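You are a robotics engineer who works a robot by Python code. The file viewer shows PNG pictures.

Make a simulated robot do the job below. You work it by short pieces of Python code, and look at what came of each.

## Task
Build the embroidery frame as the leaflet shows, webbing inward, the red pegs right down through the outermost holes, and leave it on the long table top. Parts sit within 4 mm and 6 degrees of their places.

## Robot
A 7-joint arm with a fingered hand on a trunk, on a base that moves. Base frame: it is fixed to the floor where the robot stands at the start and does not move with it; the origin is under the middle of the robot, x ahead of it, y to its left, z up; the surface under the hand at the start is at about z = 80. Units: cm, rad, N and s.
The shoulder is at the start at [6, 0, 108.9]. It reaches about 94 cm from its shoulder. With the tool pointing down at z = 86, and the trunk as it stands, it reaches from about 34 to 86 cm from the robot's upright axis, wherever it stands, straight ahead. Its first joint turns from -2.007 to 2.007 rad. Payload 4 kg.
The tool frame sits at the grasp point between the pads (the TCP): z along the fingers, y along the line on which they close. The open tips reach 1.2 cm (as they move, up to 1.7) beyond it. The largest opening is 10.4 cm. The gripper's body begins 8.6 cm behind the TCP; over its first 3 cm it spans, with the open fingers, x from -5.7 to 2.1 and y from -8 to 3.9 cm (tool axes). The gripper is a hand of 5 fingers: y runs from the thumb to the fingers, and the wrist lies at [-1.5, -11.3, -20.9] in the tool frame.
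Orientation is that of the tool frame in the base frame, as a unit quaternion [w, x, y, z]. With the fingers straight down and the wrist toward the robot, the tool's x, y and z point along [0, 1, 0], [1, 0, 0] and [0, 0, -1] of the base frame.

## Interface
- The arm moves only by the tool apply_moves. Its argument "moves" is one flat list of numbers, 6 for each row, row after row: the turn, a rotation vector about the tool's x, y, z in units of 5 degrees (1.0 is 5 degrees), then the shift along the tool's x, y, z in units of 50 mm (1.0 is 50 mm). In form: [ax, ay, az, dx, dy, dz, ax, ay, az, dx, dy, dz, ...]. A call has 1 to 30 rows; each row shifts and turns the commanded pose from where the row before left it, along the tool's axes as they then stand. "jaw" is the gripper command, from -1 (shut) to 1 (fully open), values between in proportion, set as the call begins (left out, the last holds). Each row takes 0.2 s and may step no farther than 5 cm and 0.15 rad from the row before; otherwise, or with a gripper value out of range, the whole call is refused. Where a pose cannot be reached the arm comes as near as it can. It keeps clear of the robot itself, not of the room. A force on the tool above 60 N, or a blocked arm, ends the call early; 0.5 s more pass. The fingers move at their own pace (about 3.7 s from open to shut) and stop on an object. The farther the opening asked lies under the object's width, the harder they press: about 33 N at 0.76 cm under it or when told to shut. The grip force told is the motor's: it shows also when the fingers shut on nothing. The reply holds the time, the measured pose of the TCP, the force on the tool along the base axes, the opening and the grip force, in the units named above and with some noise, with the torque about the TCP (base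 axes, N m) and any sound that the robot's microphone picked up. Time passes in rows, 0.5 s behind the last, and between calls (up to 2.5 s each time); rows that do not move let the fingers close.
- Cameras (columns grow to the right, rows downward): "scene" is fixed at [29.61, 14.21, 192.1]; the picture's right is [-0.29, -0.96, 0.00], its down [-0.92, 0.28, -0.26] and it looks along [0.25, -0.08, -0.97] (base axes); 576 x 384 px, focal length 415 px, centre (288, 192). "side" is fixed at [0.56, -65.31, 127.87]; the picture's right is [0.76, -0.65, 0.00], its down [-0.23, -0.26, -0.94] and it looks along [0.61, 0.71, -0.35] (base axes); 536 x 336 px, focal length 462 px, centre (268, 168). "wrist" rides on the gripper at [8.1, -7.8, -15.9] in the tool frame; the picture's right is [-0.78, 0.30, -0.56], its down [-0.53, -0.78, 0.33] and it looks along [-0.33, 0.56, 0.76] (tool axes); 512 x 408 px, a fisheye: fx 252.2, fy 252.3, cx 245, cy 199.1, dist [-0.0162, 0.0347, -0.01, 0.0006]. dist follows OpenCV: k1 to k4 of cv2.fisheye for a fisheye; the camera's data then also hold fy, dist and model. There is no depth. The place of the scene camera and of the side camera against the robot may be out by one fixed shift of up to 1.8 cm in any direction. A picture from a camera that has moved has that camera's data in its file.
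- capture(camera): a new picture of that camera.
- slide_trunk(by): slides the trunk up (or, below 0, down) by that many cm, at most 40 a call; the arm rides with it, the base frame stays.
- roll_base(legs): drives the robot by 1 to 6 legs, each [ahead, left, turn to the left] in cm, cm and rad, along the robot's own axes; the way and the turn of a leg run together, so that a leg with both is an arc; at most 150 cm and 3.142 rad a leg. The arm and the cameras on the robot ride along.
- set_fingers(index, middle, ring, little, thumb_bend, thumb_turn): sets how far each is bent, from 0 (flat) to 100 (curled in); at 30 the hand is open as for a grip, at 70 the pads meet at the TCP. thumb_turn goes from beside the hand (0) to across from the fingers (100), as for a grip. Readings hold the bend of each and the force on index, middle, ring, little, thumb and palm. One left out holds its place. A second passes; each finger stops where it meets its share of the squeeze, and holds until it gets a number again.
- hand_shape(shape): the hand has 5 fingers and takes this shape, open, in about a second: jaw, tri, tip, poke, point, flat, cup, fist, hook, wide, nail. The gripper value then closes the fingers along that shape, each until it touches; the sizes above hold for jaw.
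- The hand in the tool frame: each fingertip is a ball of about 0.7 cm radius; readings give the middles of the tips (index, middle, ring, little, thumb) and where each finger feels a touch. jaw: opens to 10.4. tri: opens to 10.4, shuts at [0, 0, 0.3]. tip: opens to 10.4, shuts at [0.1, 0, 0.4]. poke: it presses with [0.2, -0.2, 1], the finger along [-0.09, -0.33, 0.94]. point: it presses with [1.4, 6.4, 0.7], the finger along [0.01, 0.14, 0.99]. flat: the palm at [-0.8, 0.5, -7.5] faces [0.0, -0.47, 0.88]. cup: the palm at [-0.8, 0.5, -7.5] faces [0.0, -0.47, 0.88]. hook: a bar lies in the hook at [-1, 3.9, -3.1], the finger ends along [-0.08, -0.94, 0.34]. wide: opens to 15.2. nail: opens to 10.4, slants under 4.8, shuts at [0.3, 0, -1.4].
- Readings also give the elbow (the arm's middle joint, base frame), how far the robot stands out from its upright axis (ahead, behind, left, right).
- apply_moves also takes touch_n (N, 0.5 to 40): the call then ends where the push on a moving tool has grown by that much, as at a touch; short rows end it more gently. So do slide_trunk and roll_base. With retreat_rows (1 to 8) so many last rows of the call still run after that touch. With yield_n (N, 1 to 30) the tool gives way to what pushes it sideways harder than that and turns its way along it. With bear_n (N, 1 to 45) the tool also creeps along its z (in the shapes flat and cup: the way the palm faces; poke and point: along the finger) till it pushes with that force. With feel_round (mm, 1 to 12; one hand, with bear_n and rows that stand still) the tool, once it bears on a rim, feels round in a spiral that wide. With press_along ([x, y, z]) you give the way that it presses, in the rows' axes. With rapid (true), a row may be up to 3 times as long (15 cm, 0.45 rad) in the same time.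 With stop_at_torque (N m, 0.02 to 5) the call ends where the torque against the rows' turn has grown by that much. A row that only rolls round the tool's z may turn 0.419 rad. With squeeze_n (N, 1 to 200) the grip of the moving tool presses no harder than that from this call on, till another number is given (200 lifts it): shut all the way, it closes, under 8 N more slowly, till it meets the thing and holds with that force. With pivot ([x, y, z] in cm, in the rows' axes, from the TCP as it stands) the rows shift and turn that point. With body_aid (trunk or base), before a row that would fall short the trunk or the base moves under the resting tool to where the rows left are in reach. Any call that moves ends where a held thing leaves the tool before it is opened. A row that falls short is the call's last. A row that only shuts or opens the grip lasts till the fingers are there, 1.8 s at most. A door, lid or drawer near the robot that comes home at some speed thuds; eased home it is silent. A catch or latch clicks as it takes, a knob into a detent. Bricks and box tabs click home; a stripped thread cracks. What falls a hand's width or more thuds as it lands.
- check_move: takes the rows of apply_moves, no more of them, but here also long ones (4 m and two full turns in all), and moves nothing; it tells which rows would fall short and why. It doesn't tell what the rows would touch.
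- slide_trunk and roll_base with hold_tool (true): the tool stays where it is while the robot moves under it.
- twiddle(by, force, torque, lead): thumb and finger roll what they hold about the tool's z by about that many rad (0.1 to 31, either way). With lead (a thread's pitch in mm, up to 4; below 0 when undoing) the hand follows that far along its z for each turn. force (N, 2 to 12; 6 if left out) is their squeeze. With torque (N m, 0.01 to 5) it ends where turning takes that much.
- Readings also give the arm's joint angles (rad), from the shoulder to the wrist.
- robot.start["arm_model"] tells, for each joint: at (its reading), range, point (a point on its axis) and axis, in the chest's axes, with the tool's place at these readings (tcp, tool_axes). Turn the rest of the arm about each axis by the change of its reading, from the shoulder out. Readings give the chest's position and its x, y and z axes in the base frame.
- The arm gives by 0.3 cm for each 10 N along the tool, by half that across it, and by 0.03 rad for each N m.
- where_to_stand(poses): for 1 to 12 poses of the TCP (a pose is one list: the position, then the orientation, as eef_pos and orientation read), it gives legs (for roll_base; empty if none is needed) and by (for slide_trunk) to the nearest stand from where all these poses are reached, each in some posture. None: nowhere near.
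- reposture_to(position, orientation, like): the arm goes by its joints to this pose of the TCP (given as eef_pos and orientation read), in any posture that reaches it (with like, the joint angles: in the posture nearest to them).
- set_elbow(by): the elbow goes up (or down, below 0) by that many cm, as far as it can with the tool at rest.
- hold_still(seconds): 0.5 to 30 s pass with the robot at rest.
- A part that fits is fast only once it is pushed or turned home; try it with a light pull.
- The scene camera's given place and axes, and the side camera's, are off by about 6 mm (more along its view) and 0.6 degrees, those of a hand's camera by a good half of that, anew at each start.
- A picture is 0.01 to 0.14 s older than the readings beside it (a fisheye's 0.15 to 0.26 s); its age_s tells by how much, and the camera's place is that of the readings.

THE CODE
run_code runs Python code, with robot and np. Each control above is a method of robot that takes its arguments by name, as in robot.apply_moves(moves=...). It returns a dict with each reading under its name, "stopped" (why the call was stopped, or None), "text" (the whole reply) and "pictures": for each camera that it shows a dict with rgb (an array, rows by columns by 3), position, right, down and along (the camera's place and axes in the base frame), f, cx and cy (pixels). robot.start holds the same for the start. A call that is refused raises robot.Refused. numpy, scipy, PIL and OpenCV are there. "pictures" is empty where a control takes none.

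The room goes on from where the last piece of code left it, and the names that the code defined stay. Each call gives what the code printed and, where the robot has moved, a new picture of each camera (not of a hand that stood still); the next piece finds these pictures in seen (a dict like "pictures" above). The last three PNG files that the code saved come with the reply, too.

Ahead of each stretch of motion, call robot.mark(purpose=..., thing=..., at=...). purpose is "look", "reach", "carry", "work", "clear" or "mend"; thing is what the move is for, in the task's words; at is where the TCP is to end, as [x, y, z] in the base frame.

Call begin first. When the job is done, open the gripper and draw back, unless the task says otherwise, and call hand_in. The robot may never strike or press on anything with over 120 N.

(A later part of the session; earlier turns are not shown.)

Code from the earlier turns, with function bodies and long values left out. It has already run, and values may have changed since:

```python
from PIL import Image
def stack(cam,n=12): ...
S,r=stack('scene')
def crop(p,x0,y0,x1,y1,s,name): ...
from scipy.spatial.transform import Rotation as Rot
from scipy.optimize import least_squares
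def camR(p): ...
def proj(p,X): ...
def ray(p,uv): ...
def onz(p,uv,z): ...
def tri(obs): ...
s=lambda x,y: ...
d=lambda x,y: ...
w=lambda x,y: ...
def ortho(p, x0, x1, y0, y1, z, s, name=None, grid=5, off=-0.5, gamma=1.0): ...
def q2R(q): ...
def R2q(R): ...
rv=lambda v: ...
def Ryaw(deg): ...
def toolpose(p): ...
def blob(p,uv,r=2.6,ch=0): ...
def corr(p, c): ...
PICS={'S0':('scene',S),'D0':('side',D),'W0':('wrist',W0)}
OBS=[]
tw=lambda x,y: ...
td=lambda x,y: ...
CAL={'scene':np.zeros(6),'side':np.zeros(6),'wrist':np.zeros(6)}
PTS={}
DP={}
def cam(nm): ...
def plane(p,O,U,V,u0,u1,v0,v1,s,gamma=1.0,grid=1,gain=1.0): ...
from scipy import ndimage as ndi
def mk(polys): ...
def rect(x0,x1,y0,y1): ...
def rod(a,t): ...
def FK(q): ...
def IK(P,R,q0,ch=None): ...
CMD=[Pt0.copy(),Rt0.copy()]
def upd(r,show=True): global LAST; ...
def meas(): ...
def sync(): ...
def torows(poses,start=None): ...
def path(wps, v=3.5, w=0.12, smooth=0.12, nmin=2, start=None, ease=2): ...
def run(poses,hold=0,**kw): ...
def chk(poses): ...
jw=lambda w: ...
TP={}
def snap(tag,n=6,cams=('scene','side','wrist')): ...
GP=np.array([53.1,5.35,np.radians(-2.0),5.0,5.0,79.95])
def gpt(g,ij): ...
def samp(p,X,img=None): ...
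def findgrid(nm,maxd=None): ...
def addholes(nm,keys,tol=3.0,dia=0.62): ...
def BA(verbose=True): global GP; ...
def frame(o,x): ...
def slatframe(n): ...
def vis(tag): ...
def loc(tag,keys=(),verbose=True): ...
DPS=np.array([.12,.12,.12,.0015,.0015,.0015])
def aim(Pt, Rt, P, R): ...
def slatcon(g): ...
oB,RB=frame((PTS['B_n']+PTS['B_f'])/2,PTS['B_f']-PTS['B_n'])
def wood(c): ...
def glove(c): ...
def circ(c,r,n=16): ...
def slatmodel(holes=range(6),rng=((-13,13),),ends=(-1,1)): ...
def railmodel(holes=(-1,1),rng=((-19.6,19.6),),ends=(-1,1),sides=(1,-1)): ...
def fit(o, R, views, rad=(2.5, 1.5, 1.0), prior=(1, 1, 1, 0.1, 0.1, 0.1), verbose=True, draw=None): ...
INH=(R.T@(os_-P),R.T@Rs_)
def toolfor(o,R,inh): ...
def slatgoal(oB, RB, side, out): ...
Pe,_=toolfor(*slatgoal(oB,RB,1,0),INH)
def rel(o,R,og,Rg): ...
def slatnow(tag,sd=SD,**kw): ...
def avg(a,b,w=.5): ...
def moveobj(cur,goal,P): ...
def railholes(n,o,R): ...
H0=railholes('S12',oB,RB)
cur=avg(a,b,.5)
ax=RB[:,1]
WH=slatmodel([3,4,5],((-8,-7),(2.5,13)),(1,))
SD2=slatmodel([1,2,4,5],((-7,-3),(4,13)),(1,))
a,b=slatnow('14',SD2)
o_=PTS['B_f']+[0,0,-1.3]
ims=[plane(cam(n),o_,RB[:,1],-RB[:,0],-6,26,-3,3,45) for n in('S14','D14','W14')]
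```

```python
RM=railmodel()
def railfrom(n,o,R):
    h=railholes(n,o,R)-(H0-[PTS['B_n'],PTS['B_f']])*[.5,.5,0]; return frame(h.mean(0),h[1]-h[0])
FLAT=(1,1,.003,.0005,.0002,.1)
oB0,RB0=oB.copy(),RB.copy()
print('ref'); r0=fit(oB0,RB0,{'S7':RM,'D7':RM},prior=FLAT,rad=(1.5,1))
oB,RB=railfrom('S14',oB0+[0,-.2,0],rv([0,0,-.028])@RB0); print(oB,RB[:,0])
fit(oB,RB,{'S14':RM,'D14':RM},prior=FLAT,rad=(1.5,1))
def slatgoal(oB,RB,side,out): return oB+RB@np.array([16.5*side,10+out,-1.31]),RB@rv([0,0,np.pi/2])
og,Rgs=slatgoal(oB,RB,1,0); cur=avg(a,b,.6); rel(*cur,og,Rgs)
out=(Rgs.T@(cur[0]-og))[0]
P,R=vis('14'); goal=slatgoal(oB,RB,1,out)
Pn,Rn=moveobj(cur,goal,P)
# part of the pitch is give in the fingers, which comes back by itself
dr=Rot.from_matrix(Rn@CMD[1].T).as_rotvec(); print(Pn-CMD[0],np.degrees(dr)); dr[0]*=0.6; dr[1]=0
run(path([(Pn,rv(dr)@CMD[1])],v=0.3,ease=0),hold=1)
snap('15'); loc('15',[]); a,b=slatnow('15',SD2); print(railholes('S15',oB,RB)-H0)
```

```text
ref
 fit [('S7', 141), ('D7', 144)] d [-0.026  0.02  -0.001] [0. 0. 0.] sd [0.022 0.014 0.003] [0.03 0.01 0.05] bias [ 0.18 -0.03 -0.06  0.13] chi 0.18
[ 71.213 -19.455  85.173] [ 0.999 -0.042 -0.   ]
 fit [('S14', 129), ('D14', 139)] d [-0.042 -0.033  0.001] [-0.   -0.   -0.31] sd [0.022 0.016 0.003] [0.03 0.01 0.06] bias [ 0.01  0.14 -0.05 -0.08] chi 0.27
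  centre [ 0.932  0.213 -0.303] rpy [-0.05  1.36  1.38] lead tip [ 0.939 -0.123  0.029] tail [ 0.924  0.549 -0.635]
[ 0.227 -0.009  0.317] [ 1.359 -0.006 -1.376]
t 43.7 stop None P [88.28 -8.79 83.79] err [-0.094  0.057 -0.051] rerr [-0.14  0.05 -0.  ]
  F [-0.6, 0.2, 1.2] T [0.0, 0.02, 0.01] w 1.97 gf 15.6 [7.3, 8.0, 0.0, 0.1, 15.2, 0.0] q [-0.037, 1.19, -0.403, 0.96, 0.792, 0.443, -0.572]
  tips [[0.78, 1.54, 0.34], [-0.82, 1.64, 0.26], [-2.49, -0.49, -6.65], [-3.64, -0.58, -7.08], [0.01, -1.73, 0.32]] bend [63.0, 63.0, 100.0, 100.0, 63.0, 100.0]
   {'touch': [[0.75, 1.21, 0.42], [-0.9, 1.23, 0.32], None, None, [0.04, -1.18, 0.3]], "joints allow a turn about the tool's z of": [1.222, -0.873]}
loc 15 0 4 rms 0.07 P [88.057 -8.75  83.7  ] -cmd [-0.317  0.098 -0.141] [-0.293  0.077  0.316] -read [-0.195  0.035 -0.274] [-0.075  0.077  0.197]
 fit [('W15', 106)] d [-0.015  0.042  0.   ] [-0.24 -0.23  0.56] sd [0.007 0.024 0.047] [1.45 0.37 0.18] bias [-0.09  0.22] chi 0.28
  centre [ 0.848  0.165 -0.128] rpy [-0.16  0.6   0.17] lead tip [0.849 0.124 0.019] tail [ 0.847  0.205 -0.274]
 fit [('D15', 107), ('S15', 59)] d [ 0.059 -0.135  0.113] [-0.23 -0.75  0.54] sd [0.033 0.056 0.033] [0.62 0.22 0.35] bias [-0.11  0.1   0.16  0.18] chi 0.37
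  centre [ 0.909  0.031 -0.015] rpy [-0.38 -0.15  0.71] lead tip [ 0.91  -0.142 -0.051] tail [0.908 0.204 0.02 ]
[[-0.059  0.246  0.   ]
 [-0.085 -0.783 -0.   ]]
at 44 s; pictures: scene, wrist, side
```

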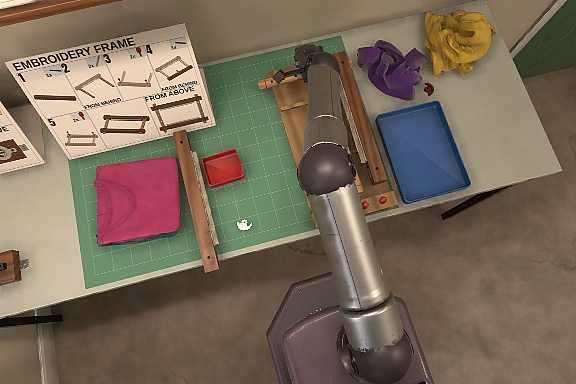

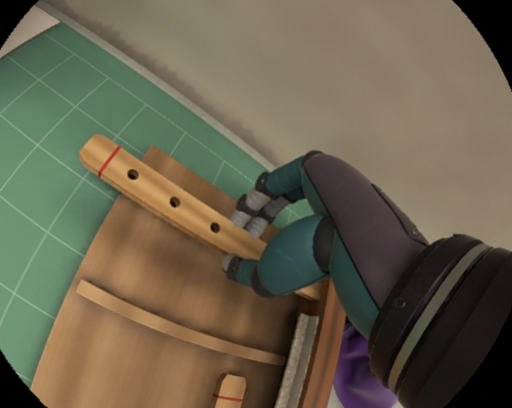

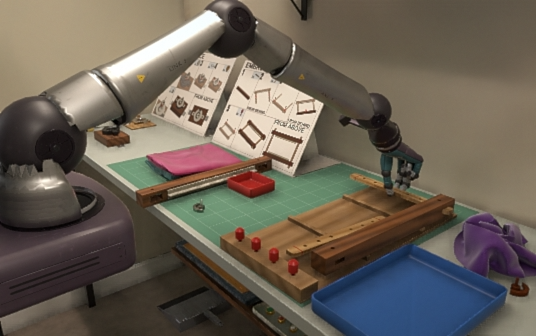

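```python
GL=[]
for i in range(-1,10):
    for j in np.arange(-5,11,.125):
        if 0.1<j%1<0.9: GL.append((i,j,0,1))
for j in range(-5,12):
    for i in np.arange(-1,9,.125):
        if 0.1<i%1<0.9: GL.append((i,j,1,0))
GL=np.array(GL,float)
def gridlines(p,rr):
    X=gpt(GP,GL[:,:2]); X2=gpt(GP,GL[:,:2]+.01*GL[:,2:]); u=proj(p,X); H,Wd=p['rgb'].shape[:2]
    ok=(u[:,0]>8)&(u[:,0]<Wd-8)&(u[:,1]>8)&(u[:,1]<H-8)&(np.linalg.norm(X-p['position'],axis=1)<2.4*(p['position'][2]-80))&((X-p['position'])@p['along']>3)
    X,X2,u=X[ok],X2[ok],u[ok]; t=proj(p,X2)-u; t/=np.linalg.norm(t,axis=1,keepdims=True); nn=np.stack([-t[:,1],t[:,0]],1)
    img=np.asarray(p['rgb'],np.float32); ss=np.arange(-rr-2.5,rr+2.51,.1); v=0
    for dt in(-2,-1,0,1,2):
        Q=u[:,None]+ss[None,:,None]*nn[:,None]+dt*t[:,None]-.5; v=v+np.stack([ndi.map_coordinates(img[...,c],[Q[...,1],Q[...,0]],order=1) for c in range(3)],-1)/5
    ok=((v[...,1]>v[...,0]*1.08)&(v[...,1]>v[...,2]*1.12)&(v[...,1]>45)).all(1); g=ndi.gaussian_filter1d(v[...,0]+v[...,1],4,axis=1)
    rg=g[:,22:-22]-(g[:,:-44]+g[:,44:])/2; k=rg.argmax(1); ok&=(rg.max(1)>6)&(k>0)&(k<rg.shape[1]-1)
    m=u+ss[22:-22][k][:,None]*nn; return X[ok],m[ok],nn[ok]
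def loc(tag,keys=(),verbose=True):
    n='W'+tag; DP[n]=np.zeros(6)
    for it in range(2):
        XL,m,nn=gridlines(cam(n),4.5 if it==0 else 1.2); addholes(n,list(keys),3 if it==0 else 1.2)
        o=[a for a in OBS if a[0]==n]; X=np.array([PTS[a[1]] for a in o]).reshape(-1,3); uv=np.array([a[2] for a in o]).reshape(-1,2)
        def f(x):
            p=corr(PICS[n][1],CAL['wrist']+x); return np.r_[x/DPS,((proj(p,X)-uv)/0.15).ravel(),((proj(p,XL)-m)*nn).sum(1)/0.3]
        so=least_squares(f,DP[n],loss='soft_l1',f_scale=1.5); DP[n]=so.x
    findgrid(n); P,R=vis(tag)
    if verbose: print('loc',tag,len(o),len(m),'med',(0.3*np.median(abs(so.fun[6:]))).round(2),'P',P,'-cmd',P-CMD[0],np.degrees(Rot.from_matrix(R@CMD[1].T).as_rotvec()).round(2),'-read',P-TP[tag][0],np.degrees(Rot.from_matrix(R@TP[tag][1].T).as_rotvec()).round(2))
    return P,R
def railnow(tag,o,R,cams='SD',prior=FLAT,**kw):
    o,R=fit(o,R,{c+tag:RM for c in cams},prior=prior,rad=(1.5,1),**kw); return o,R
def slatall(tag,o,R,sd,wh,**kw):
    a=fit(o,R,{'W'+tag:wh},verbose=False,prior=(1,1,1,.02,.1,.1)); rel(*a,og,Rgs)
    b=fit(*a,{'W'+tag:wh,'D'+tag:sd,'S'+tag:sd},prior=(1,1,1,.02,.1,.1),rad=(1.5,1),**kw); rel(*b,og,Rgs); return b
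for tag in ('13','14','15'):
    P,R=loc(tag)
    oB,RB=railnow(tag,*((oB0,RB0) if tag=='13' else railfrom('S'+tag,oB0+[0,-.2,0],rv([0,0,-.028])@RB0)),cams='SDW',prior=(1,1,.03,.03,.0005,.1)); og,Rgs=slatgoal(oB,RB,1,0); print(oB,np.degrees(Rot.from_matrix(RB).as_rotvec()))
    cur=slatall(tag,P+R@INH[0],R@INH[1],SD2,WH)
```

```text
loc 13 0 193 med 0.09 P [88.    -5.606 83.728] -cmd [-0.374  3.241 -0.113] [-1.07  0.1   1.24] -read [-0.061  0.076 -0.132] [ 0.02 -0.06  0.08]
 fit [('S13', 131), ('D13', 144), ('W13', 15)] d [-0.015  0.031 -0.016] [0.2  0.   0.01] sd [0.024 0.014 0.014] [0.77 0.03 0.05] bias [ 0.21  0.02 -0.07  0.08  0.    0.25] chi 0.18
[ 71.243 -19.219  85.158] [ 0.201  0.014 -0.852]
  centre [ 3.268 -0.036 -0.132] rpy [ 0.22  0.94 -0.17] lead tip [3.27  0.005 0.097] tail [ 3.266 -0.077 -0.361]
 fit [('W13', 105), ('D13', 105), ('S13', 52)] d [0.004 0.019 0.035] [-0.67 -0.15  0.06] sd [0.006 0.014 0.02 ] [0.89 0.15 0.1 ] bias [-0.13 -0.04 -0.03  0.02  0.2   0.06] chi 0.33
  centre [ 3.272 -0.017 -0.097] rpy [-0.45  0.78 -0.1 ] lead tip [3.274 0.008 0.094] tail [ 3.271 -0.043 -0.289]
loc 14 0 172 med 0.09 P [87.934 -8.645 83.549] -cmd [-0.44   0.202 -0.291] [-1.03  0.19  1.25] -read [-0.005  0.036 -0.047] [-0.03 -0.04  0.11]
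 fit [('S14', 125), ('D14', 140), ('W14', 20)] d [-0.045 -0.015  0.005] [-0.3  -0.   -0.24] sd [0.024 0.013 0.013] [0.73 0.02 0.05] bias [ 0.    0.13 -0.06 -0.02  0.    0.09] chi 0.22
[ 71.167 -19.468  85.178] [-0.296  0.016 -2.665]
  centre [ 1.046  0.266 -0.24 ] rpy [0.1  1.22 1.27] lead tip [ 1.053 -0.044  0.058] tail [ 1.04   0.576 -0.538]
 fit [('W14', 106), ('D14', 108), ('S14', 58)] d [-0.     0.002  0.009] [-0.27 -0.02  0.03] sd [0.005 0.013 0.019] [0.8  0.13 0.09] bias [-0.1   0.16 -0.11  0.03  0.26  0.05] chi 0.31
  centre [ 1.047  0.267 -0.231] rpy [-0.16  1.19  1.3 ] lead tip [ 1.053 -0.05   0.06 ] tail [ 1.04   0.585 -0.523]
loc 15 0 171 med 0.08 P [88.058 -8.751 83.763] -cmd [-0.317  0.097 -0.078] [-0.46  0.1   0.32] -read [-0.194  0.034 -0.211] [-0.24  0.1   0.21]
 fit [('S15', 128), ('D15', 140), ('W15', 20)] d [-0.018 -0.011 -0.008] [-0.09  0.   -0.05] sd [0.024 0.013 0.012] [0.72 0.02 0.05] bias [-0.03  0.18 -0.02  0.04  0.    0.1 ] chi 0.21
[ 71.163 -19.512  85.165] [-0.092  0.017 -2.663]
  centre [ 0.976  0.161 -0.039] rpy [0.01 0.66 0.42] lead tip [0.977 0.059 0.122] tail [ 0.975  0.264 -0.201]
 fit [('W15', 106), ('D15', 102), ('S15', 71)] d [0.013 0.048 0.09 ] [-1.32 -0.43  0.19] sd [0.007 0.015 0.022] [1.28 0.16 0.1 ] bias [-0.02 -0.1  -0.06  0.13  0.26  0.22] chi 0.54
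  centre [0.989 0.209 0.05 ] rpy [-1.3   0.23  0.62] lead tip [0.99  0.059 0.108] tail [ 0.989  0.36  -0.007]
at 44 s; pictures: none, as the robot has not moved
```

```python
run(path([(CMD[0]-0.92*RB[:,1]+0.15*RB[:,0]+[0,0,0.06],rv([0,0,np.radians(-.3)])@CMD[1])],v=0.25,ease=0),touch_n=4)
def state(tag,cur,side=1,sd=None,wh=None):
    global oB,RB,og,Rgs
    snap(tag); P,R=loc(tag)
    oB,RB=railnow(tag,*railfrom('S'+tag,oB,RB),cams='SDW',prior=(1,1,.03,.03,.0005,.1)); og,Rgs=slatgoal(oB,RB,side,0); print(oB,np.degrees(Rot.from_matrix(RB).as_rotvec()))
    return slatall(tag,P+R@INH[0],R@INH[1],sd or SD2,wh or WH)
cur=state('16',cur)
crop(PICS['D16'][1],410,180,470,225,16,'b.png')
```

```text
t 45.1 stop None P [88.23 -9.58 84.18] err [-0.251  0.193  0.278] rerr [-0.22  0.13 -0.03]
  F [-0.8, 0.8, 0.2] T [0.01, -0.01, 0.02] w 1.97 gf 16.2 [7.6, 7.8, 0.0, 0.0, 15.1, 0.1] q [-0.023, 1.194, -0.408, 0.946, 0.789, 0.456, -0.567]
  tips [[0.78, 1.54, 0.34], [-0.82, 1.64, 0.26], [-2.49, -0.49, -6.65], [-3.64, -0.58, -7.08], [0.01, -1.73, 0.32]] bend [63.0, 63.0, 100.0, 100.0, 63.0, 100.0]
   {'touch': [[0.82, 1.2, 0.42], [-0.89, 1.24, 0.24], None, None, [-0.01, -1.2, 0.28]], "joints allow a turn about the tool's z of": [1.222, -0.873]}
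loc 16 0 158 med 0.07 P [88.23  -9.459 84.019] -cmd [-0.251  0.314  0.117] [-0.21  0.13 -0.1 ] -read [ 0.019  0.234 -0.165] [ 0.01  0.05 -0.08]
 fit [('S16', 127), ('D16', 140), ('W16', 19)] d [0.027 0.078 0.006] [ 0.13 -0.    0.24] sd [0.025 0.013 0.013] [0.74 0.02 0.05] bias [ 0.08  0.17 -0.03  0.02  0.    0.11] chi 0.26
[ 71.161 -19.519  85.171] [ 0.13   0.01  -2.683]
  centre [ 0.277 -0.03   0.158] rpy [-0.13 -0.51 -0.19] lead tip [0.277 0.016 0.032] tail [ 0.276 -0.075  0.283]
 fit [('W16', 103), ('D16', 106), ('S16', 60)] d [-0.003 -0.004 -0.012] [-0.95 -0.28  0.12] sd [0.006 0.014 0.021] [0.96 0.17 0.11] bias [-0.12  0.03 -0.08 -0.05  0.1   0.01] chi 0.37
  centre [ 0.274 -0.033  0.145] rpy [-1.08 -0.79 -0.07] lead tip [ 0.275 -0.019 -0.048] tail [ 0.272 -0.048  0.339]
at 45 s; pictures: scene, wrist, side, b.png
```

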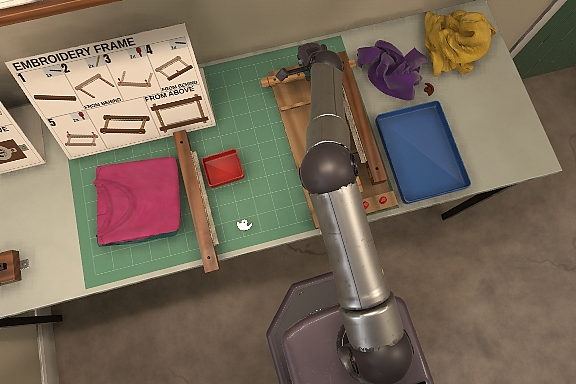

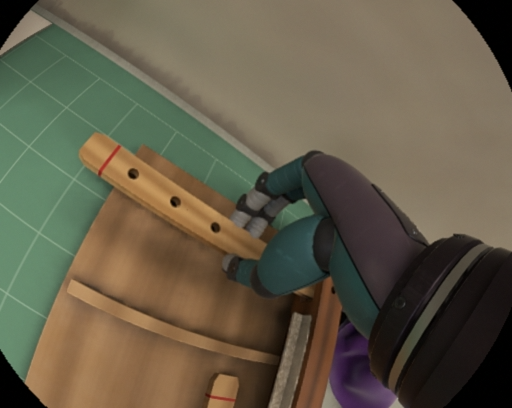

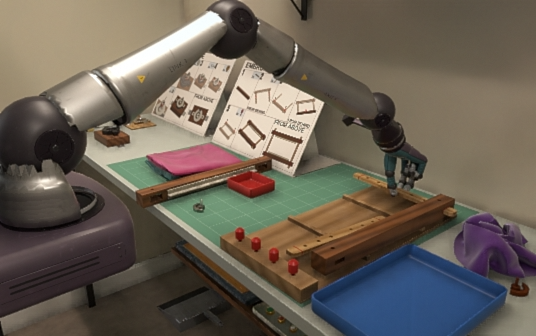

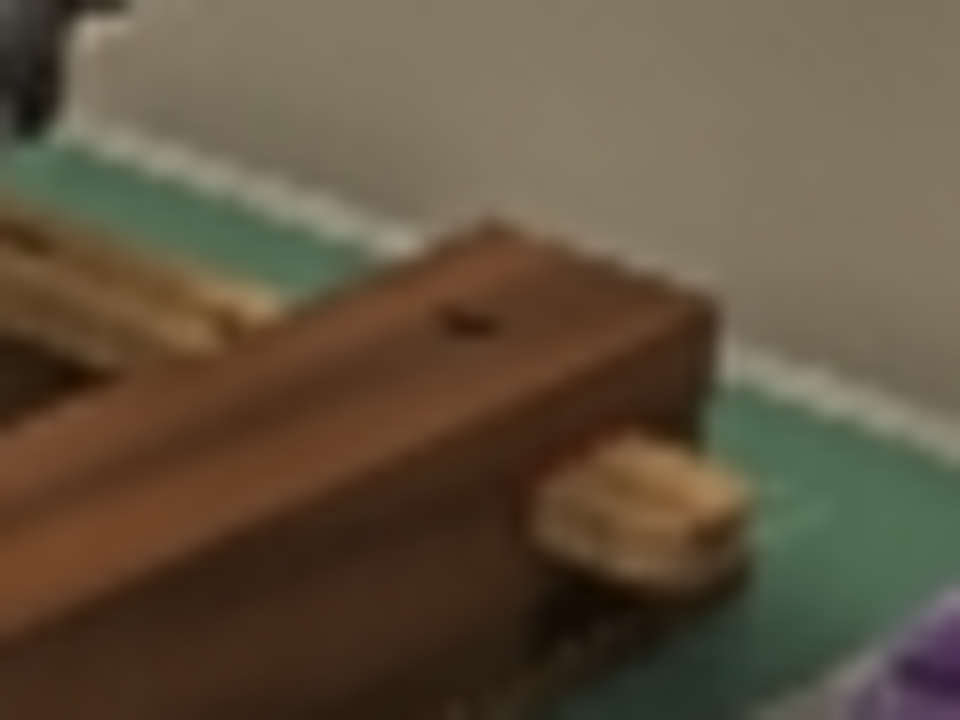

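```python
hf=oB+16.5*RB[:,0]
ims=[plane(cam(n),hf,RB[:,0],RB[:,1],-14,5,-4.5,2.8,70,0.75) for n in('W16','D16')]
Image.fromarray(np.vstack(ims)).save('a.png')
ims=[plane(cam(n),hf+[0,0,-1.3],RB[:,0],RB[:,1],-3,3,-5,0,100,0.75) for n in('S16','D16')]
Image.fromarray(np.hstack(ims)).save('b.png')
def prof(n,O,U,V,us,v0,v1,top=3):
    vs=np.arange(v0,v1,.01); A,B=np.meshgrid(us,vs); c=samp(cam(n),O+A[...,None]*U+B[...,None]*V).mean(1); g=c@[.45,.4,.15]
    gr=ndi.gaussian_filter1d(g,4,order=1)*100; pk=[i for i in range(1,len(vs)-1) if abs(gr[i])>=abs(gr[i-1]) and abs(gr[i])>abs(gr[i+1])]
    pk=sorted(pk,key=lambda i:-abs(gr[i]))[:top]; return [(round(float(vs[i]),2),round(float(gr[i]))) for i in sorted(pk)]
for n in('W16','D16','S16'):
    print(n,prof(n,hf,RB[:,0],RB[:,1],np.arange(-2,1,.1),1.2,2.4,2),prof(n,hf,RB[:,0],RB[:,1],np.arange(-13,-8,.1),1.2,2.4,2),prof(n,hf,RB[:,0],RB[:,1],np.arange(-13,-8,.1),-2.4,-1.2,1))
```

```text
W16 [(1.84, -108), (2.26, 14)] [(1.82, -135), (2.34, 83)] [(-1.82, -91)]
D16 [(1.3, -24), (1.85, 65)] [(1.26, 5), (1.85, -43)] [(-1.77, 75)]
S16 [(1.78, 38), (2.25, 24)] [(2.03, 283), (2.32, -147)] [(-2.05, -160)]
at 45 s; pictures: a.png, b.png
```

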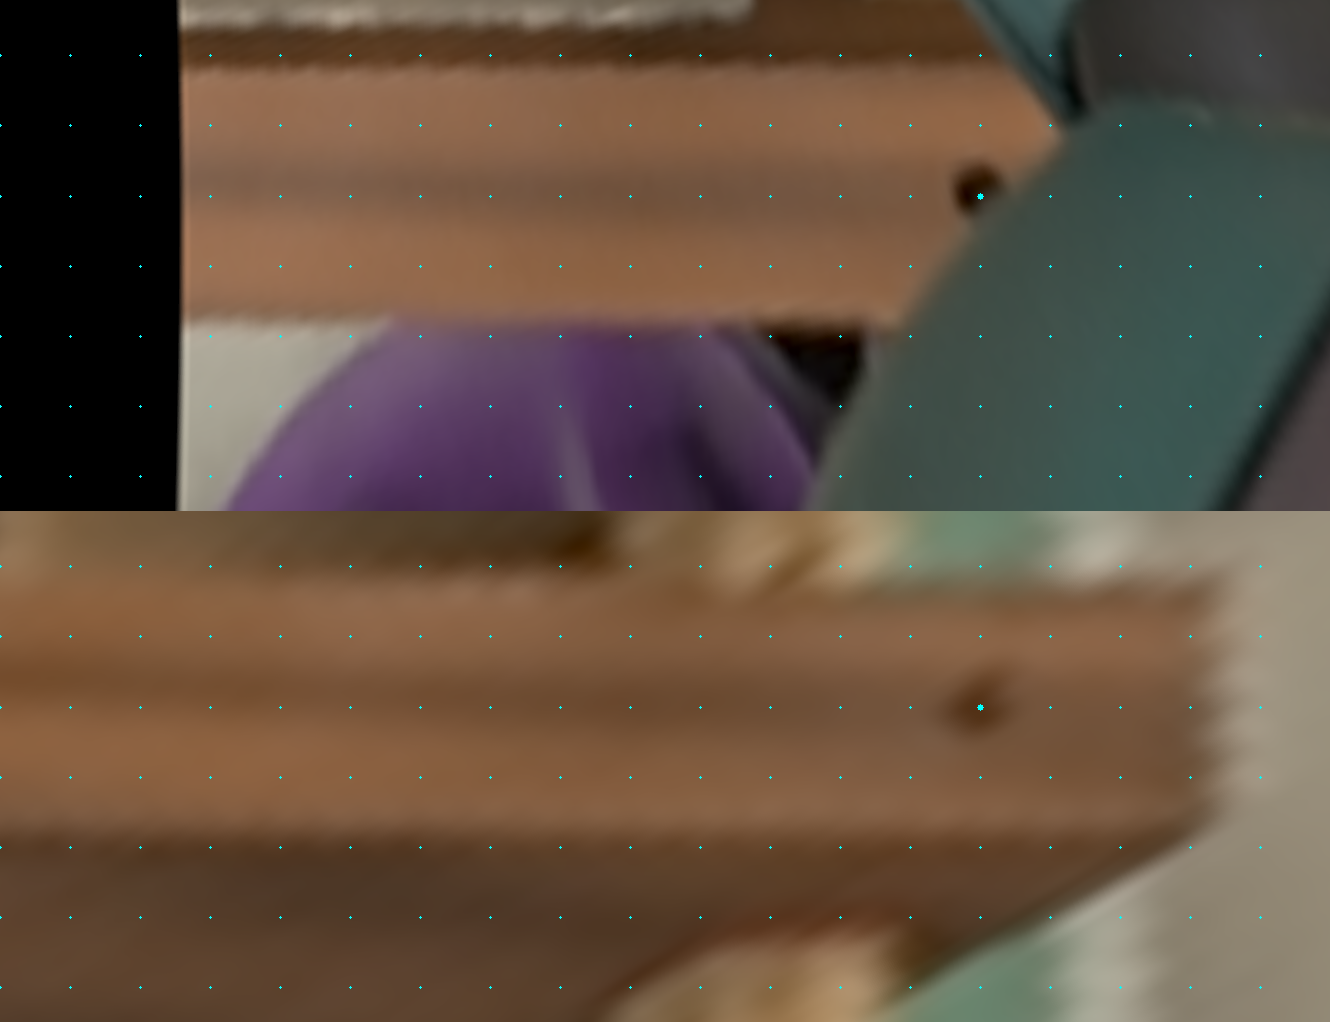

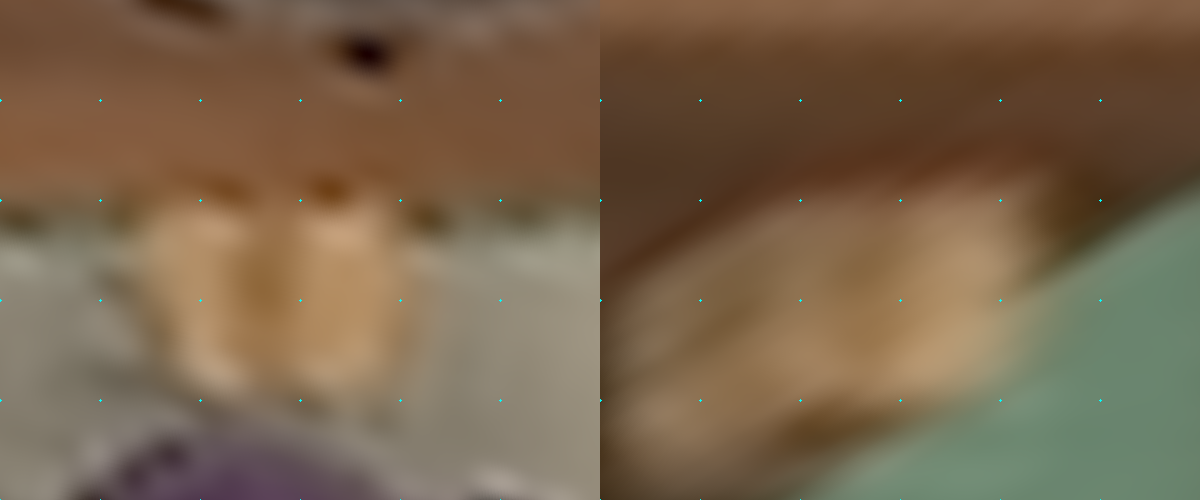

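```python
run([(CMD[0]-0.19*RB[:,1]+[0,0,-0.03],CMD[1])],hold=1)
cur=state('17',cur); hf=oB+16.5*RB[:,0]
print(prof('W17',hf,RB[:,0],RB[:,1],np.arange(-2,0.3,.1),1.2,2.4,1),prof('W17',hf,RB[:,0],RB[:,1],np.arange(-13,-8,.1),1.2,2.4,1))
ims=[plane(cam(n),hf+[0,0,-1.3],RB[:,0],RB[:,1],-3,3,-5,0,100,0.75) for n in('S17','D17')]
Image.fromarray(np.vstack([np.hstack(ims),plane(cam('W17'),hf,RB[:,0],RB[:,1],-8,4,-2.5,2.5,100,0.6)])).save('b.png')
```

```text
t 45.6 stop None P [88.3  -9.74 84.  ] err [-0.173  0.223  0.128] rerr [-0.22  0.13 -0.03]
  F [-0.2, -0.3, 0.3] T [0.01, -0.03, 0.02] w 1.97 gf 15.9 [7.4, 7.8, 0.0, 0.1, 15.2, 0.0] q [-0.019, 1.194, -0.405, 0.946, 0.789, 0.454, -0.571]
  tips [[0.78, 1.54, 0.34], [-0.82, 1.64, 0.26], [-2.49, -0.49, -6.65], [-3.64, -0.58, -7.08], [0.01, -1.73, 0.32]] bend [63.0, 63.0, 100.0, 100.0, 63.0, 100.0]
   {'touch': [[0.82, 1.21, 0.39], [-0.9, 1.14, 0.26], None, None, [0.04, -1.18, 0.27]], "joints allow a turn about the tool's z of": [1.222, -0.873]}
loc 17 0 159 med 0.07 P [88.207 -9.6   84.026] -cmd [-0.265  0.363  0.154] [-0.22  0.11 -0.09] -read [-0.041  0.232  0.004] [-0.04  0.07 -0.06]
 fit [('S17', 122), ('D17', 140), ('W17', 18)] d [ 0.007  0.084 -0.002] [ 0.19 -0.    0.25] sd [0.025 0.014 0.013] [0.74 0.02 0.05] bias [ 0.01  0.18 -0.03  0.02  0.    0.07] chi 0.24
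[ 71.166 -19.517  85.169] [ 0.187  0.006 -2.684]
  centre [ 0.133 -0.008  0.159] rpy [-0.13 -0.48 -0.24] lead tip [0.133 0.052 0.042] tail [ 0.132 -0.067  0.277]
 fit [('W17', 104), ('D17', 100), ('S17', 52)] d [-0.003 -0.003 -0.009] [-0.85 -0.2   0.09] sd [0.006 0.015 0.023] [0.94 0.17 0.11] bias [-0.12  0.07 -0.01 -0.04  0.2   0.02] chi 0.37
  centre [ 0.13 -0.01  0.15] rpy [-0.98 -0.68 -0.16] lead tip [ 0.131  0.027 -0.017] tail [ 0.129 -0.048  0.317]
[(1.86, -133)] [(1.81, -130)]
at 46 s; pictures: scene, wrist, side, b.png
```

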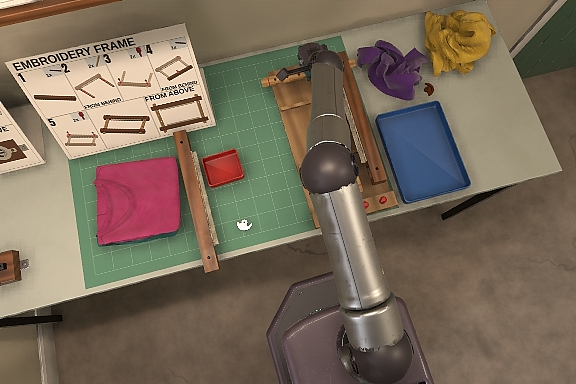

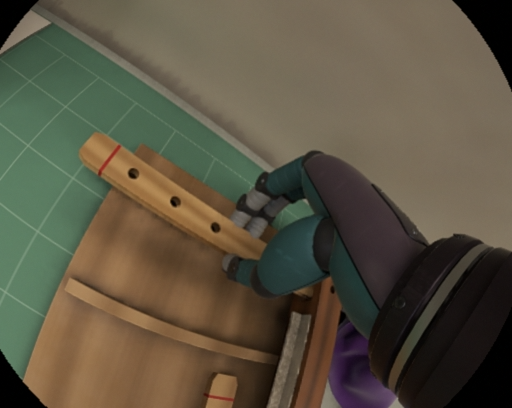

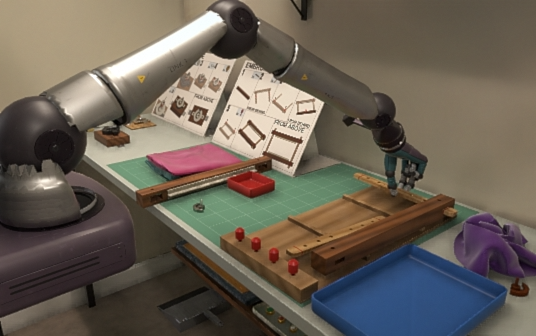

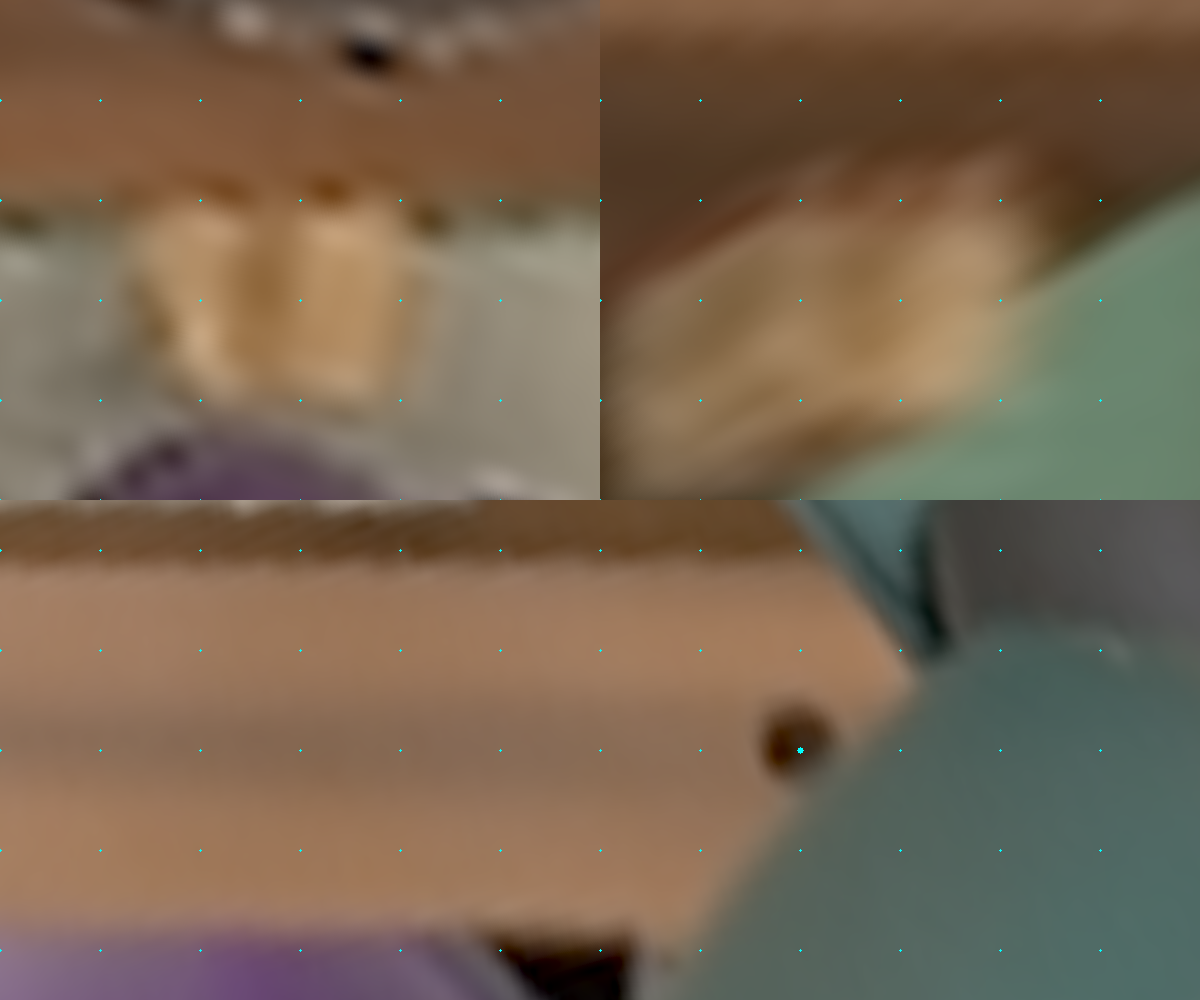

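```python
run([(CMD[0]-0.07*RB[:,1]+[0,0,-0.15],CMD[1])],squeeze_n=4)
robot.mark(purpose='clear',thing='slat',at=[88.2,-9.6,89.0])
run([],hold=1,jaw=jw(3.5))
cur=state('18',cur); hf=oB+16.5*RB[:,0]
print(prof('W18',hf,RB[:,0],RB[:,1],np.arange(-2,0.3,.1),1.2,2.4,1),prof('W18',hf,RB[:,0],RB[:,1],np.arange(-13,-8,.1),1.2,2.4,1))
```

```text
t 46.3 stop None P [88.32 -9.82 83.85] err [-0.149  0.213  0.129] rerr [-0.22  0.13 -0.03]
  F [0.1, -0.1, -0.3] T [-0.02, -0.02, -0.01] w 1.97 gf 5.4 [3.2, 2.8, 0.1, 0.1, 6.1, 0.0] q [-0.016, 1.199, -0.403, 0.941, 0.789, 0.454, -0.572]
  tips [[0.83, 1.73, 0.46], [-0.94, 1.79, 0.45], [-2.49, -0.49, -6.65], [-3.64, -0.58, -7.08], [-0.04, -1.85, 0.35]] bend [63.0, 63.0, 100.0, 100.0, 63.0, 100.0]
   {'touch': [[0.81, 1.26, 0.37], [-0.88, 1.22, 0.45], None, None, [0.03, -1.14, 0.35]], "joints allow a turn about the tool's z of": [1.222, -0.873]}
t 47.8 stop None P [88.32 -9.82 83.86] err [-0.149  0.213  0.139] rerr [-0.22  0.13 -0.03]
  F [-0.4, -0.9, -0.1] T [0.04, 0.01, 0.01] w 3.39 gf 0.1 [0.0, 0.1, 0.0, 0.1, 0.1, 0.0] q [-0.016, 1.199, -0.403, 0.941, 0.789, 0.454, -0.572]
  tips [[0.75, 2.54, 0.38], [-0.91, 2.36, 0.46], [-2.53, -0.72, -5.68], [-3.68, -0.84, -6.31], [0.03, -2.55, 0.33]] bend [56.0, 57.0, 95.0, 97.0, 58.0, 100.0]
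   {'mean force': [0.12, -0.12, -0.14], "joints allow a turn about the tool's z of": [1.222, -0.873]}
loc 18 0 158 med 0.1 P [88.208 -9.867 83.855] -cmd [-0.261  0.166  0.133] [-0.28  0.08 -0.12] -read [-0.002  0.071 -0.026] [ 0.07  0.04 -0.03]
 fit [('S18', 93), ('D18', 139), ('W18', 0)] d [ 0.064 -0.218 -0.003] [ 0.62  0.01 -0.81] sd [0.028 0.019 0.017] [0.87 0.03 0.06] bias [0.16 0.07 0.01 0.04 0.   0.  ] chi 0.17
[ 71.159 -19.48   85.166] [ 0.619  0.013 -2.577]
  centre [-0.213 -0.011 -0.216] rpy [ 0.1   1.77 -0.43] lead tip [-0.206  0.094  0.218] tail [-0.22  -0.117 -0.649]
 fit [('W18', 105), ('D18', 100), ('S18', 66)] d [0.001 0.013 0.023] [-0.64 -0.12  0.05] sd [0.006 0.015 0.023] [0.89 0.17 0.11] bias [-0.05  0.07 -0.04  0.02  0.18  0.01] chi 0.35
  centre [-0.211  0.001 -0.193] rpy [-0.53  1.66 -0.38] lead tip [-0.205  0.095  0.211] tail [-0.218 -0.093 -0.597]
[(1.79, -109)] [(1.78, -127)]
at 48 s; pictures: scene, wrist, side
```

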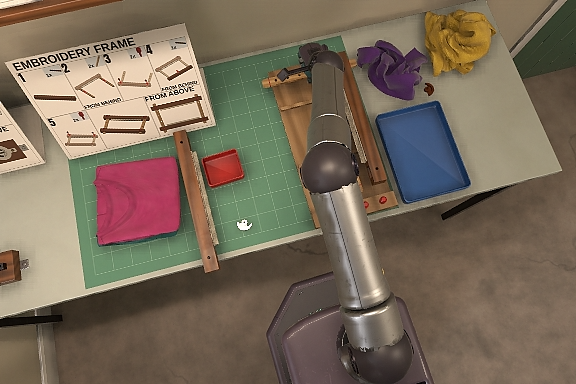

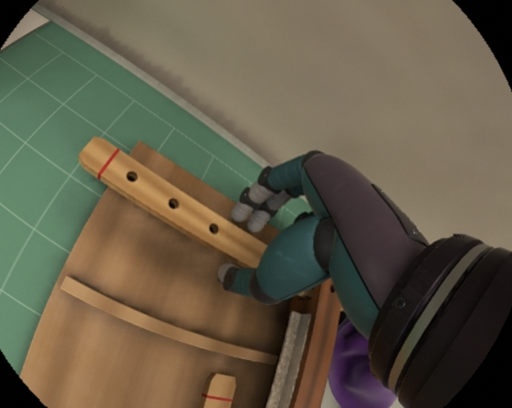

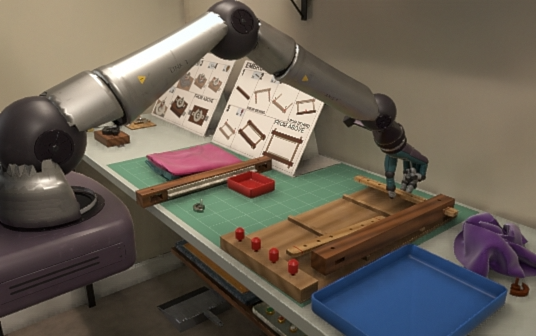

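```python
RMW=railmodel()+[(np.array([u,1.8,0]),np.array([1.,0,0]),np.array([0,1.,0]),1) for u in np.arange(-14,14,.4)]
def railnow(tag,o,R,cams='SD',prior=FLAT,rad=(1.5,1),inner=False,**kw):
    return fit(o,R,{c+tag:(RMW if c=='W' and inner else RM) for c in cams},prior=prior,rad=rad,**kw)
oB=np.array([71.166,-19.517,85.172]); RB=rv([0,0,np.radians(-2.68)])
for tag in ('17','18'):
    railnow(tag,oB,RB,'SD'); o_,R_=railnow(tag,oB,RB,'SDW',inner=True); og,Rgs=slatgoal(o_,R_,1,0); P,R=vis(tag)
    c=slatall(tag,P+R@INH[0],R@INH[1],SD2,WH); rel(*fit(*c,{'D'+tag:SD2,'S'+tag:SD2},prior=(1,.02,.02,.002,.002,.002),rad=(1.2,)),og,Rgs)
hf=oB+16.5*RB[:,0]
ims=[plane(cam(n),hf+[0,0,-1.2],RB[:,0],RB[:,1],-3,3,-5,0,100,0.75) for n in('S18','D18')]
Image.fromarray(np.vstack([np.hstack(ims),plane(cam('W18'),hf,RB[:,0],RB[:,1],-8,4,-2.5,2.5,100,0.6)])).save('b.png')
crop(PICS['W2'][1],385,60,440,150,12,'a.png'); crop(S,120,38,155,65,30,'c.png')
```

```text
fit [('S17', 122), ('D17', 140)] d [-0.004 -0.016  0.001] [ 0.   -0.   -0.05] sd [0.023 0.016 0.003] [0.03 0.01 0.05] bias [ 0.05  0.15 -0.03  0.01] chi 0.26
 fit [('S17', 120), ('D17', 140), ('W17', 40)] d [-0.008  0.006 -0.001] [0.   0.   0.03] sd [0.023 0.01  0.003] [0.03 0.01 0.04] bias [-0.02  0.18 -0.02  0.05  0.    0.12] chi 0.23
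  centre [ 0.119 -0.022  0.188] rpy [-0.12 -0.67 -0.28] lead tip [0.12  0.047 0.024] tail [ 0.118 -0.09   0.351]
 fit [('W17', 104), ('D17', 100), ('S17', 52)] d [-0.003 -0.003 -0.009] [-0.85 -0.2   0.09] sd [0.006 0.015 0.023] [0.94 0.17 0.11] bias [-0.12  0.07 -0.01 -0.04  0.2   0.02] chi 0.37
  centre [ 0.116 -0.025  0.178] rpy [-0.97 -0.87 -0.2 ] lead tip [ 0.118  0.022 -0.035] tail [ 0.115 -0.071  0.391]
 fit [('D17', 104), ('S17', 57)] d [-0.089  0.008  0.005] [-0.   -0.07 -0.01] sd [0.03  0.018 0.015] [0.11 0.1  0.1 ] bias [ 0.03 -0.05  0.22  0.09] chi 0.39
  centre [ 0.027 -0.016  0.182] rpy [-0.97 -0.94 -0.21] lead tip [ 0.029  0.033 -0.048] tail [ 0.025 -0.066  0.411]
 fit [('S18', 111), ('D18', 140)] d [-0.013 -0.023  0.001] [ 0.   -0.   -0.09] sd [0.024 0.016 0.003] [0.03 0.01 0.05] bias [ 0.05  0.16 -0.01 -0.01] chi 0.26
 fit [('S18', 112), ('D18', 140), ('W18', 41)] d [-0.008  0.    -0.001] [-0.    0.   -0.01] sd [0.024 0.01  0.003] [0.03 0.01 0.04] bias [ 0.05  0.21 -0.01  0.03  0.    0.18] chi 0.23
  centre [-0.128  0.011 -0.123] rpy [ 0.13  1.16 -0.32] lead tip [-0.125  0.088  0.159] tail [-0.131 -0.067 -0.405]
 fit [('W18', 105), ('D18', 100), ('S18', 66)] d [0.001 0.013 0.023] [-0.64 -0.12  0.05] sd [0.006 0.015 0.023] [0.89 0.17 0.11] bias [-0.05  0.07 -0.04  0.02  0.18  0.01] chi 0.35
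  centre [-0.126  0.023 -0.1  ] rpy [-0.51  1.04 -0.26] lead tip [-0.124  0.089  0.153] tail [-0.129 -0.043 -0.353]
 fit [('D18', 101), ('S18', 70)] d [-0.042  0.002  0.013] [-0.   -0.07 -0.01] sd [0.03  0.017 0.016] [0.11 0.1  0.1 ] bias [-0.06 -0.    0.23  0.05] chi 0.39
  centre [-0.169  0.025 -0.087] rpy [-0.51  0.97 -0.27] lead tip [-0.166  0.093  0.149] tail [-0.171 -0.042 -0.323]
at 48 s; pictures: b.png, a.png, c.png
```

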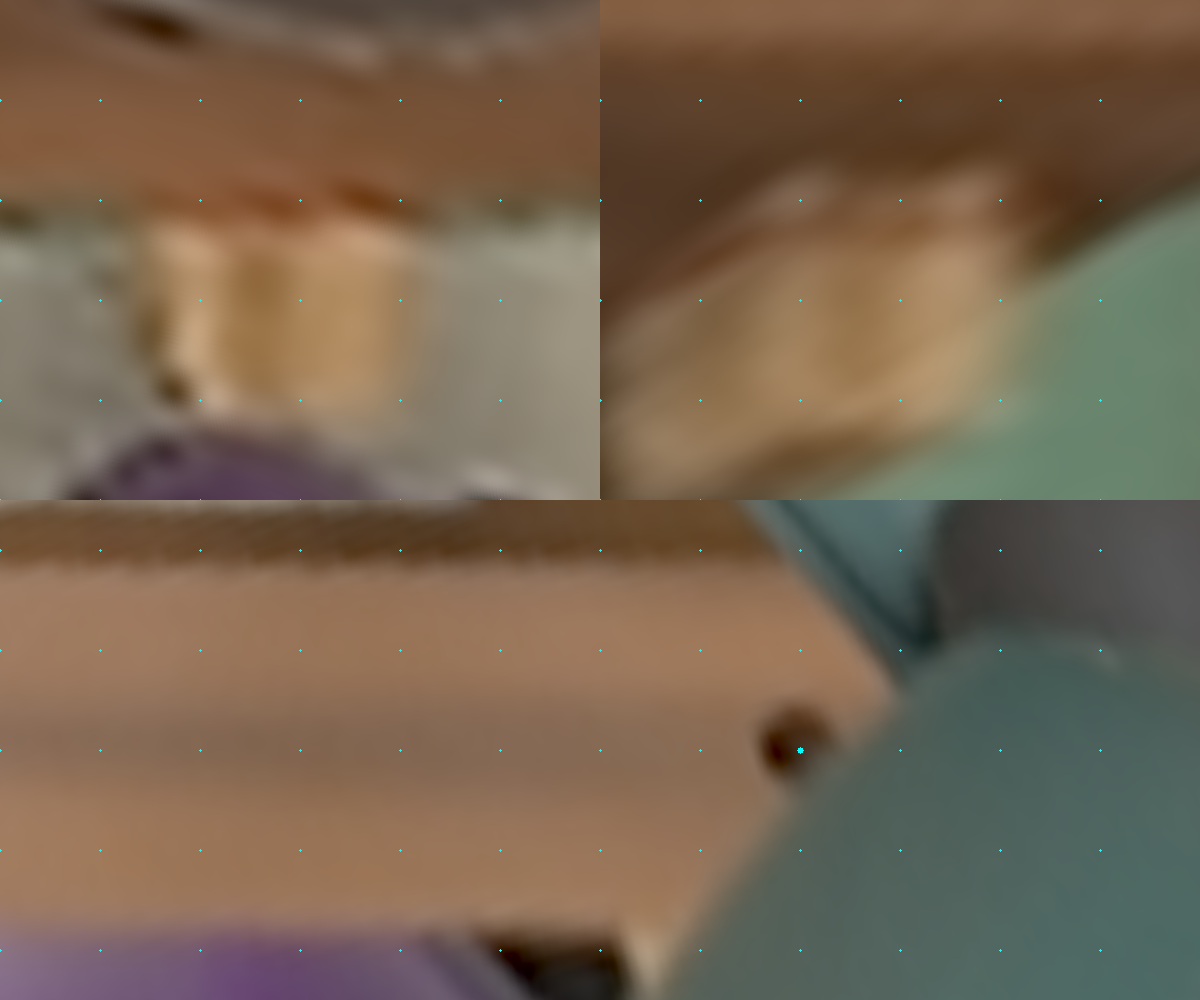

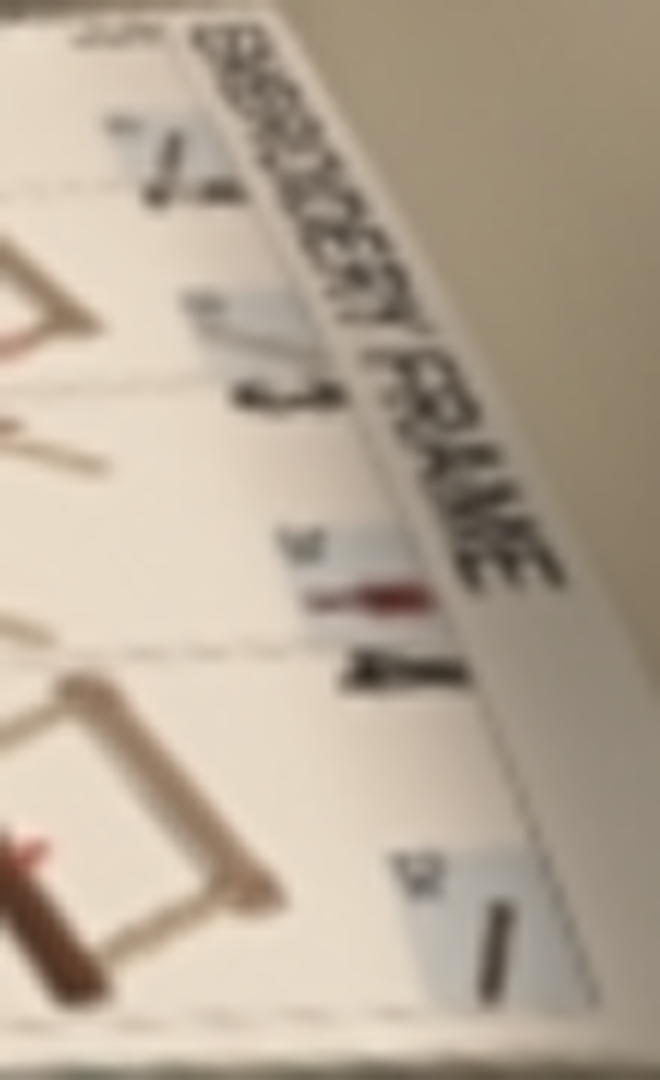

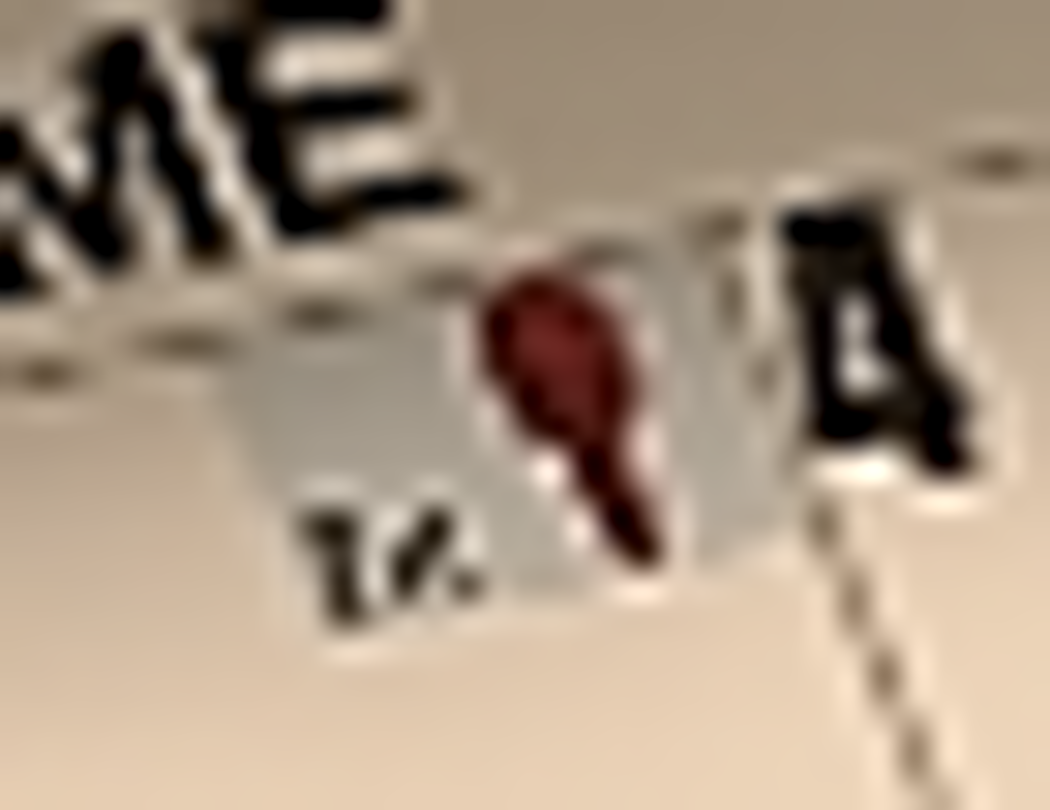

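```python
def state(tag,side=1,sd=None,wh=None,rad=(2.5,1.5,1)):
    global oB,RB,og,Rgs
    snap(tag); P,R=loc(tag)
    oB,RB=railnow(tag,oB,RB,'SDW',inner=True,rad=rad); og,Rgs=slatgoal(oB,RB,side,0); print(' rail',oB,np.degrees(Rot.from_matrix(RB).as_rotvec()))
    c=slatall(tag,P+R@INH[0],R@INH[1],sd or SD2,wh or WH)
    rel(*fit(*c,{'D'+tag:sd or SD2,'S'+tag:sd or SD2},prior=(1,.02,.02,.002,.002,.002),rad=(1.2,),verbose=False),og,Rgs); return c
robot.mark(purpose='mend',thing='slat',at=[88.2,-9.7,83.85])
run([],hold=1,jaw=-1,squeeze_n=8)
run(path([(CMD[0]+0.22*RB[:,1],CMD[1])],v=0.06,ease=0))
cur=state('19')
```

```text
t 49.4 stop None P [88.32 -9.81 83.85] err [-0.149  0.223  0.129] rerr [-0.22  0.13 -0.03]
  F [0.5, 0.6, -0.7] T [0.01, -0.05, 0.03] w 2.01 gf 7.7 [3.7, 3.9, 0.1, 0.0, 7.3, 0.0] q [-0.016, 1.199, -0.403, 0.942, 0.789, 0.454, -0.574]
  tips [[0.78, 1.81, 0.43], [-0.89, 1.79, 0.42], [-2.52, -0.73, -6.06], [-3.59, -0.7, -6.68], [-0.03, -1.71, 0.29]] bend [62.0, 62.0, 99.0, 100.0, 63.0, 100.0]
   {'mean force': [0.0, 0.08, 0.07], 'touch': [[0.83, 1.3, 0.37], [-0.9, 1.31, 0.37], None, None, [0.01, -1.16, 0.31]], "joints allow a turn about the tool's z of": [1.222, -0.873]}
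t 50.4 stop None P [88.22 -9.75 83.85] err [-0.26   0.063  0.129] rerr [-0.22  0.13 -0.03]
  F [-0.9, 0.5, 0.7] T [-0.03, 0.0, 0.02] w 2.01 gf 7.5 [3.4, 4.1, 0.1, 0.0, 7.5, 0.0] q [-0.019, 1.196, -0.403, 0.948, 0.789, 0.45, -0.572]
  tips [[0.84, 1.69, 0.36], [-0.89, 1.79, 0.42], [-2.52, -0.43, -6.59], [-3.75, -0.6, -7.0], [-0.03, -1.71, 0.29]] bend [62.0, 62.0, 100.0, 100.0, 63.0, 100.0]
   {'touch': [[0.82, 1.21, 0.35], [-0.95, 1.26, 0.35], None, None, [0.03, -1.13, 0.27]], "joints allow a turn about the tool's z of": [1.222, -0.873]}
loc 19 0 154 med 0.06 P [88.149 -9.697 83.849] -cmd [-0.33   0.117  0.128] [-0.24  0.11 -0.07] -read [-0.198  0.015 -0.123] [ 0.    0.06 -0.03]
 fit [('S19', 123), ('D19', 140), ('W19', 41)] d [-0.014 -0.005 -0.   ] [-0.  0. -0.] sd [0.023 0.01  0.003] [0.03 0.01 0.04] bias [ 0.06  0.17 -0.04  0.02  0.    0.17] chi 0.22
 rail [ 71.152 -19.522  85.172] [-0.     0.002 -2.682]
  centre [ 0.007 -0.014 -0.102] rpy [ 0.25  0.81 -0.41] lead tip [0.008 0.085 0.096] tail [ 0.005 -0.113 -0.301]
 fit [('W19', 106), ('D19', 101), ('S19', 51)] d [0.001 0.011 0.021] [-0.56 -0.03  0.01] sd [0.006 0.014 0.022] [0.86 0.16 0.1 ] bias [-0.07  0.06 -0.11  0.08  0.2   0.07] chi 0.38
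  centre [ 0.008 -0.003 -0.081] rpy [-0.31  0.79 -0.39] lead tip [0.01  0.093 0.111] tail [ 0.006 -0.1   -0.273]
  centre [-0.036 -0.015 -0.073] rpy [-0.31  0.76 -0.42] lead tip [-0.034  0.089  0.111] tail [-0.037 -0.119 -0.257]
at 50 s; pictures: scene, wrist, side
```

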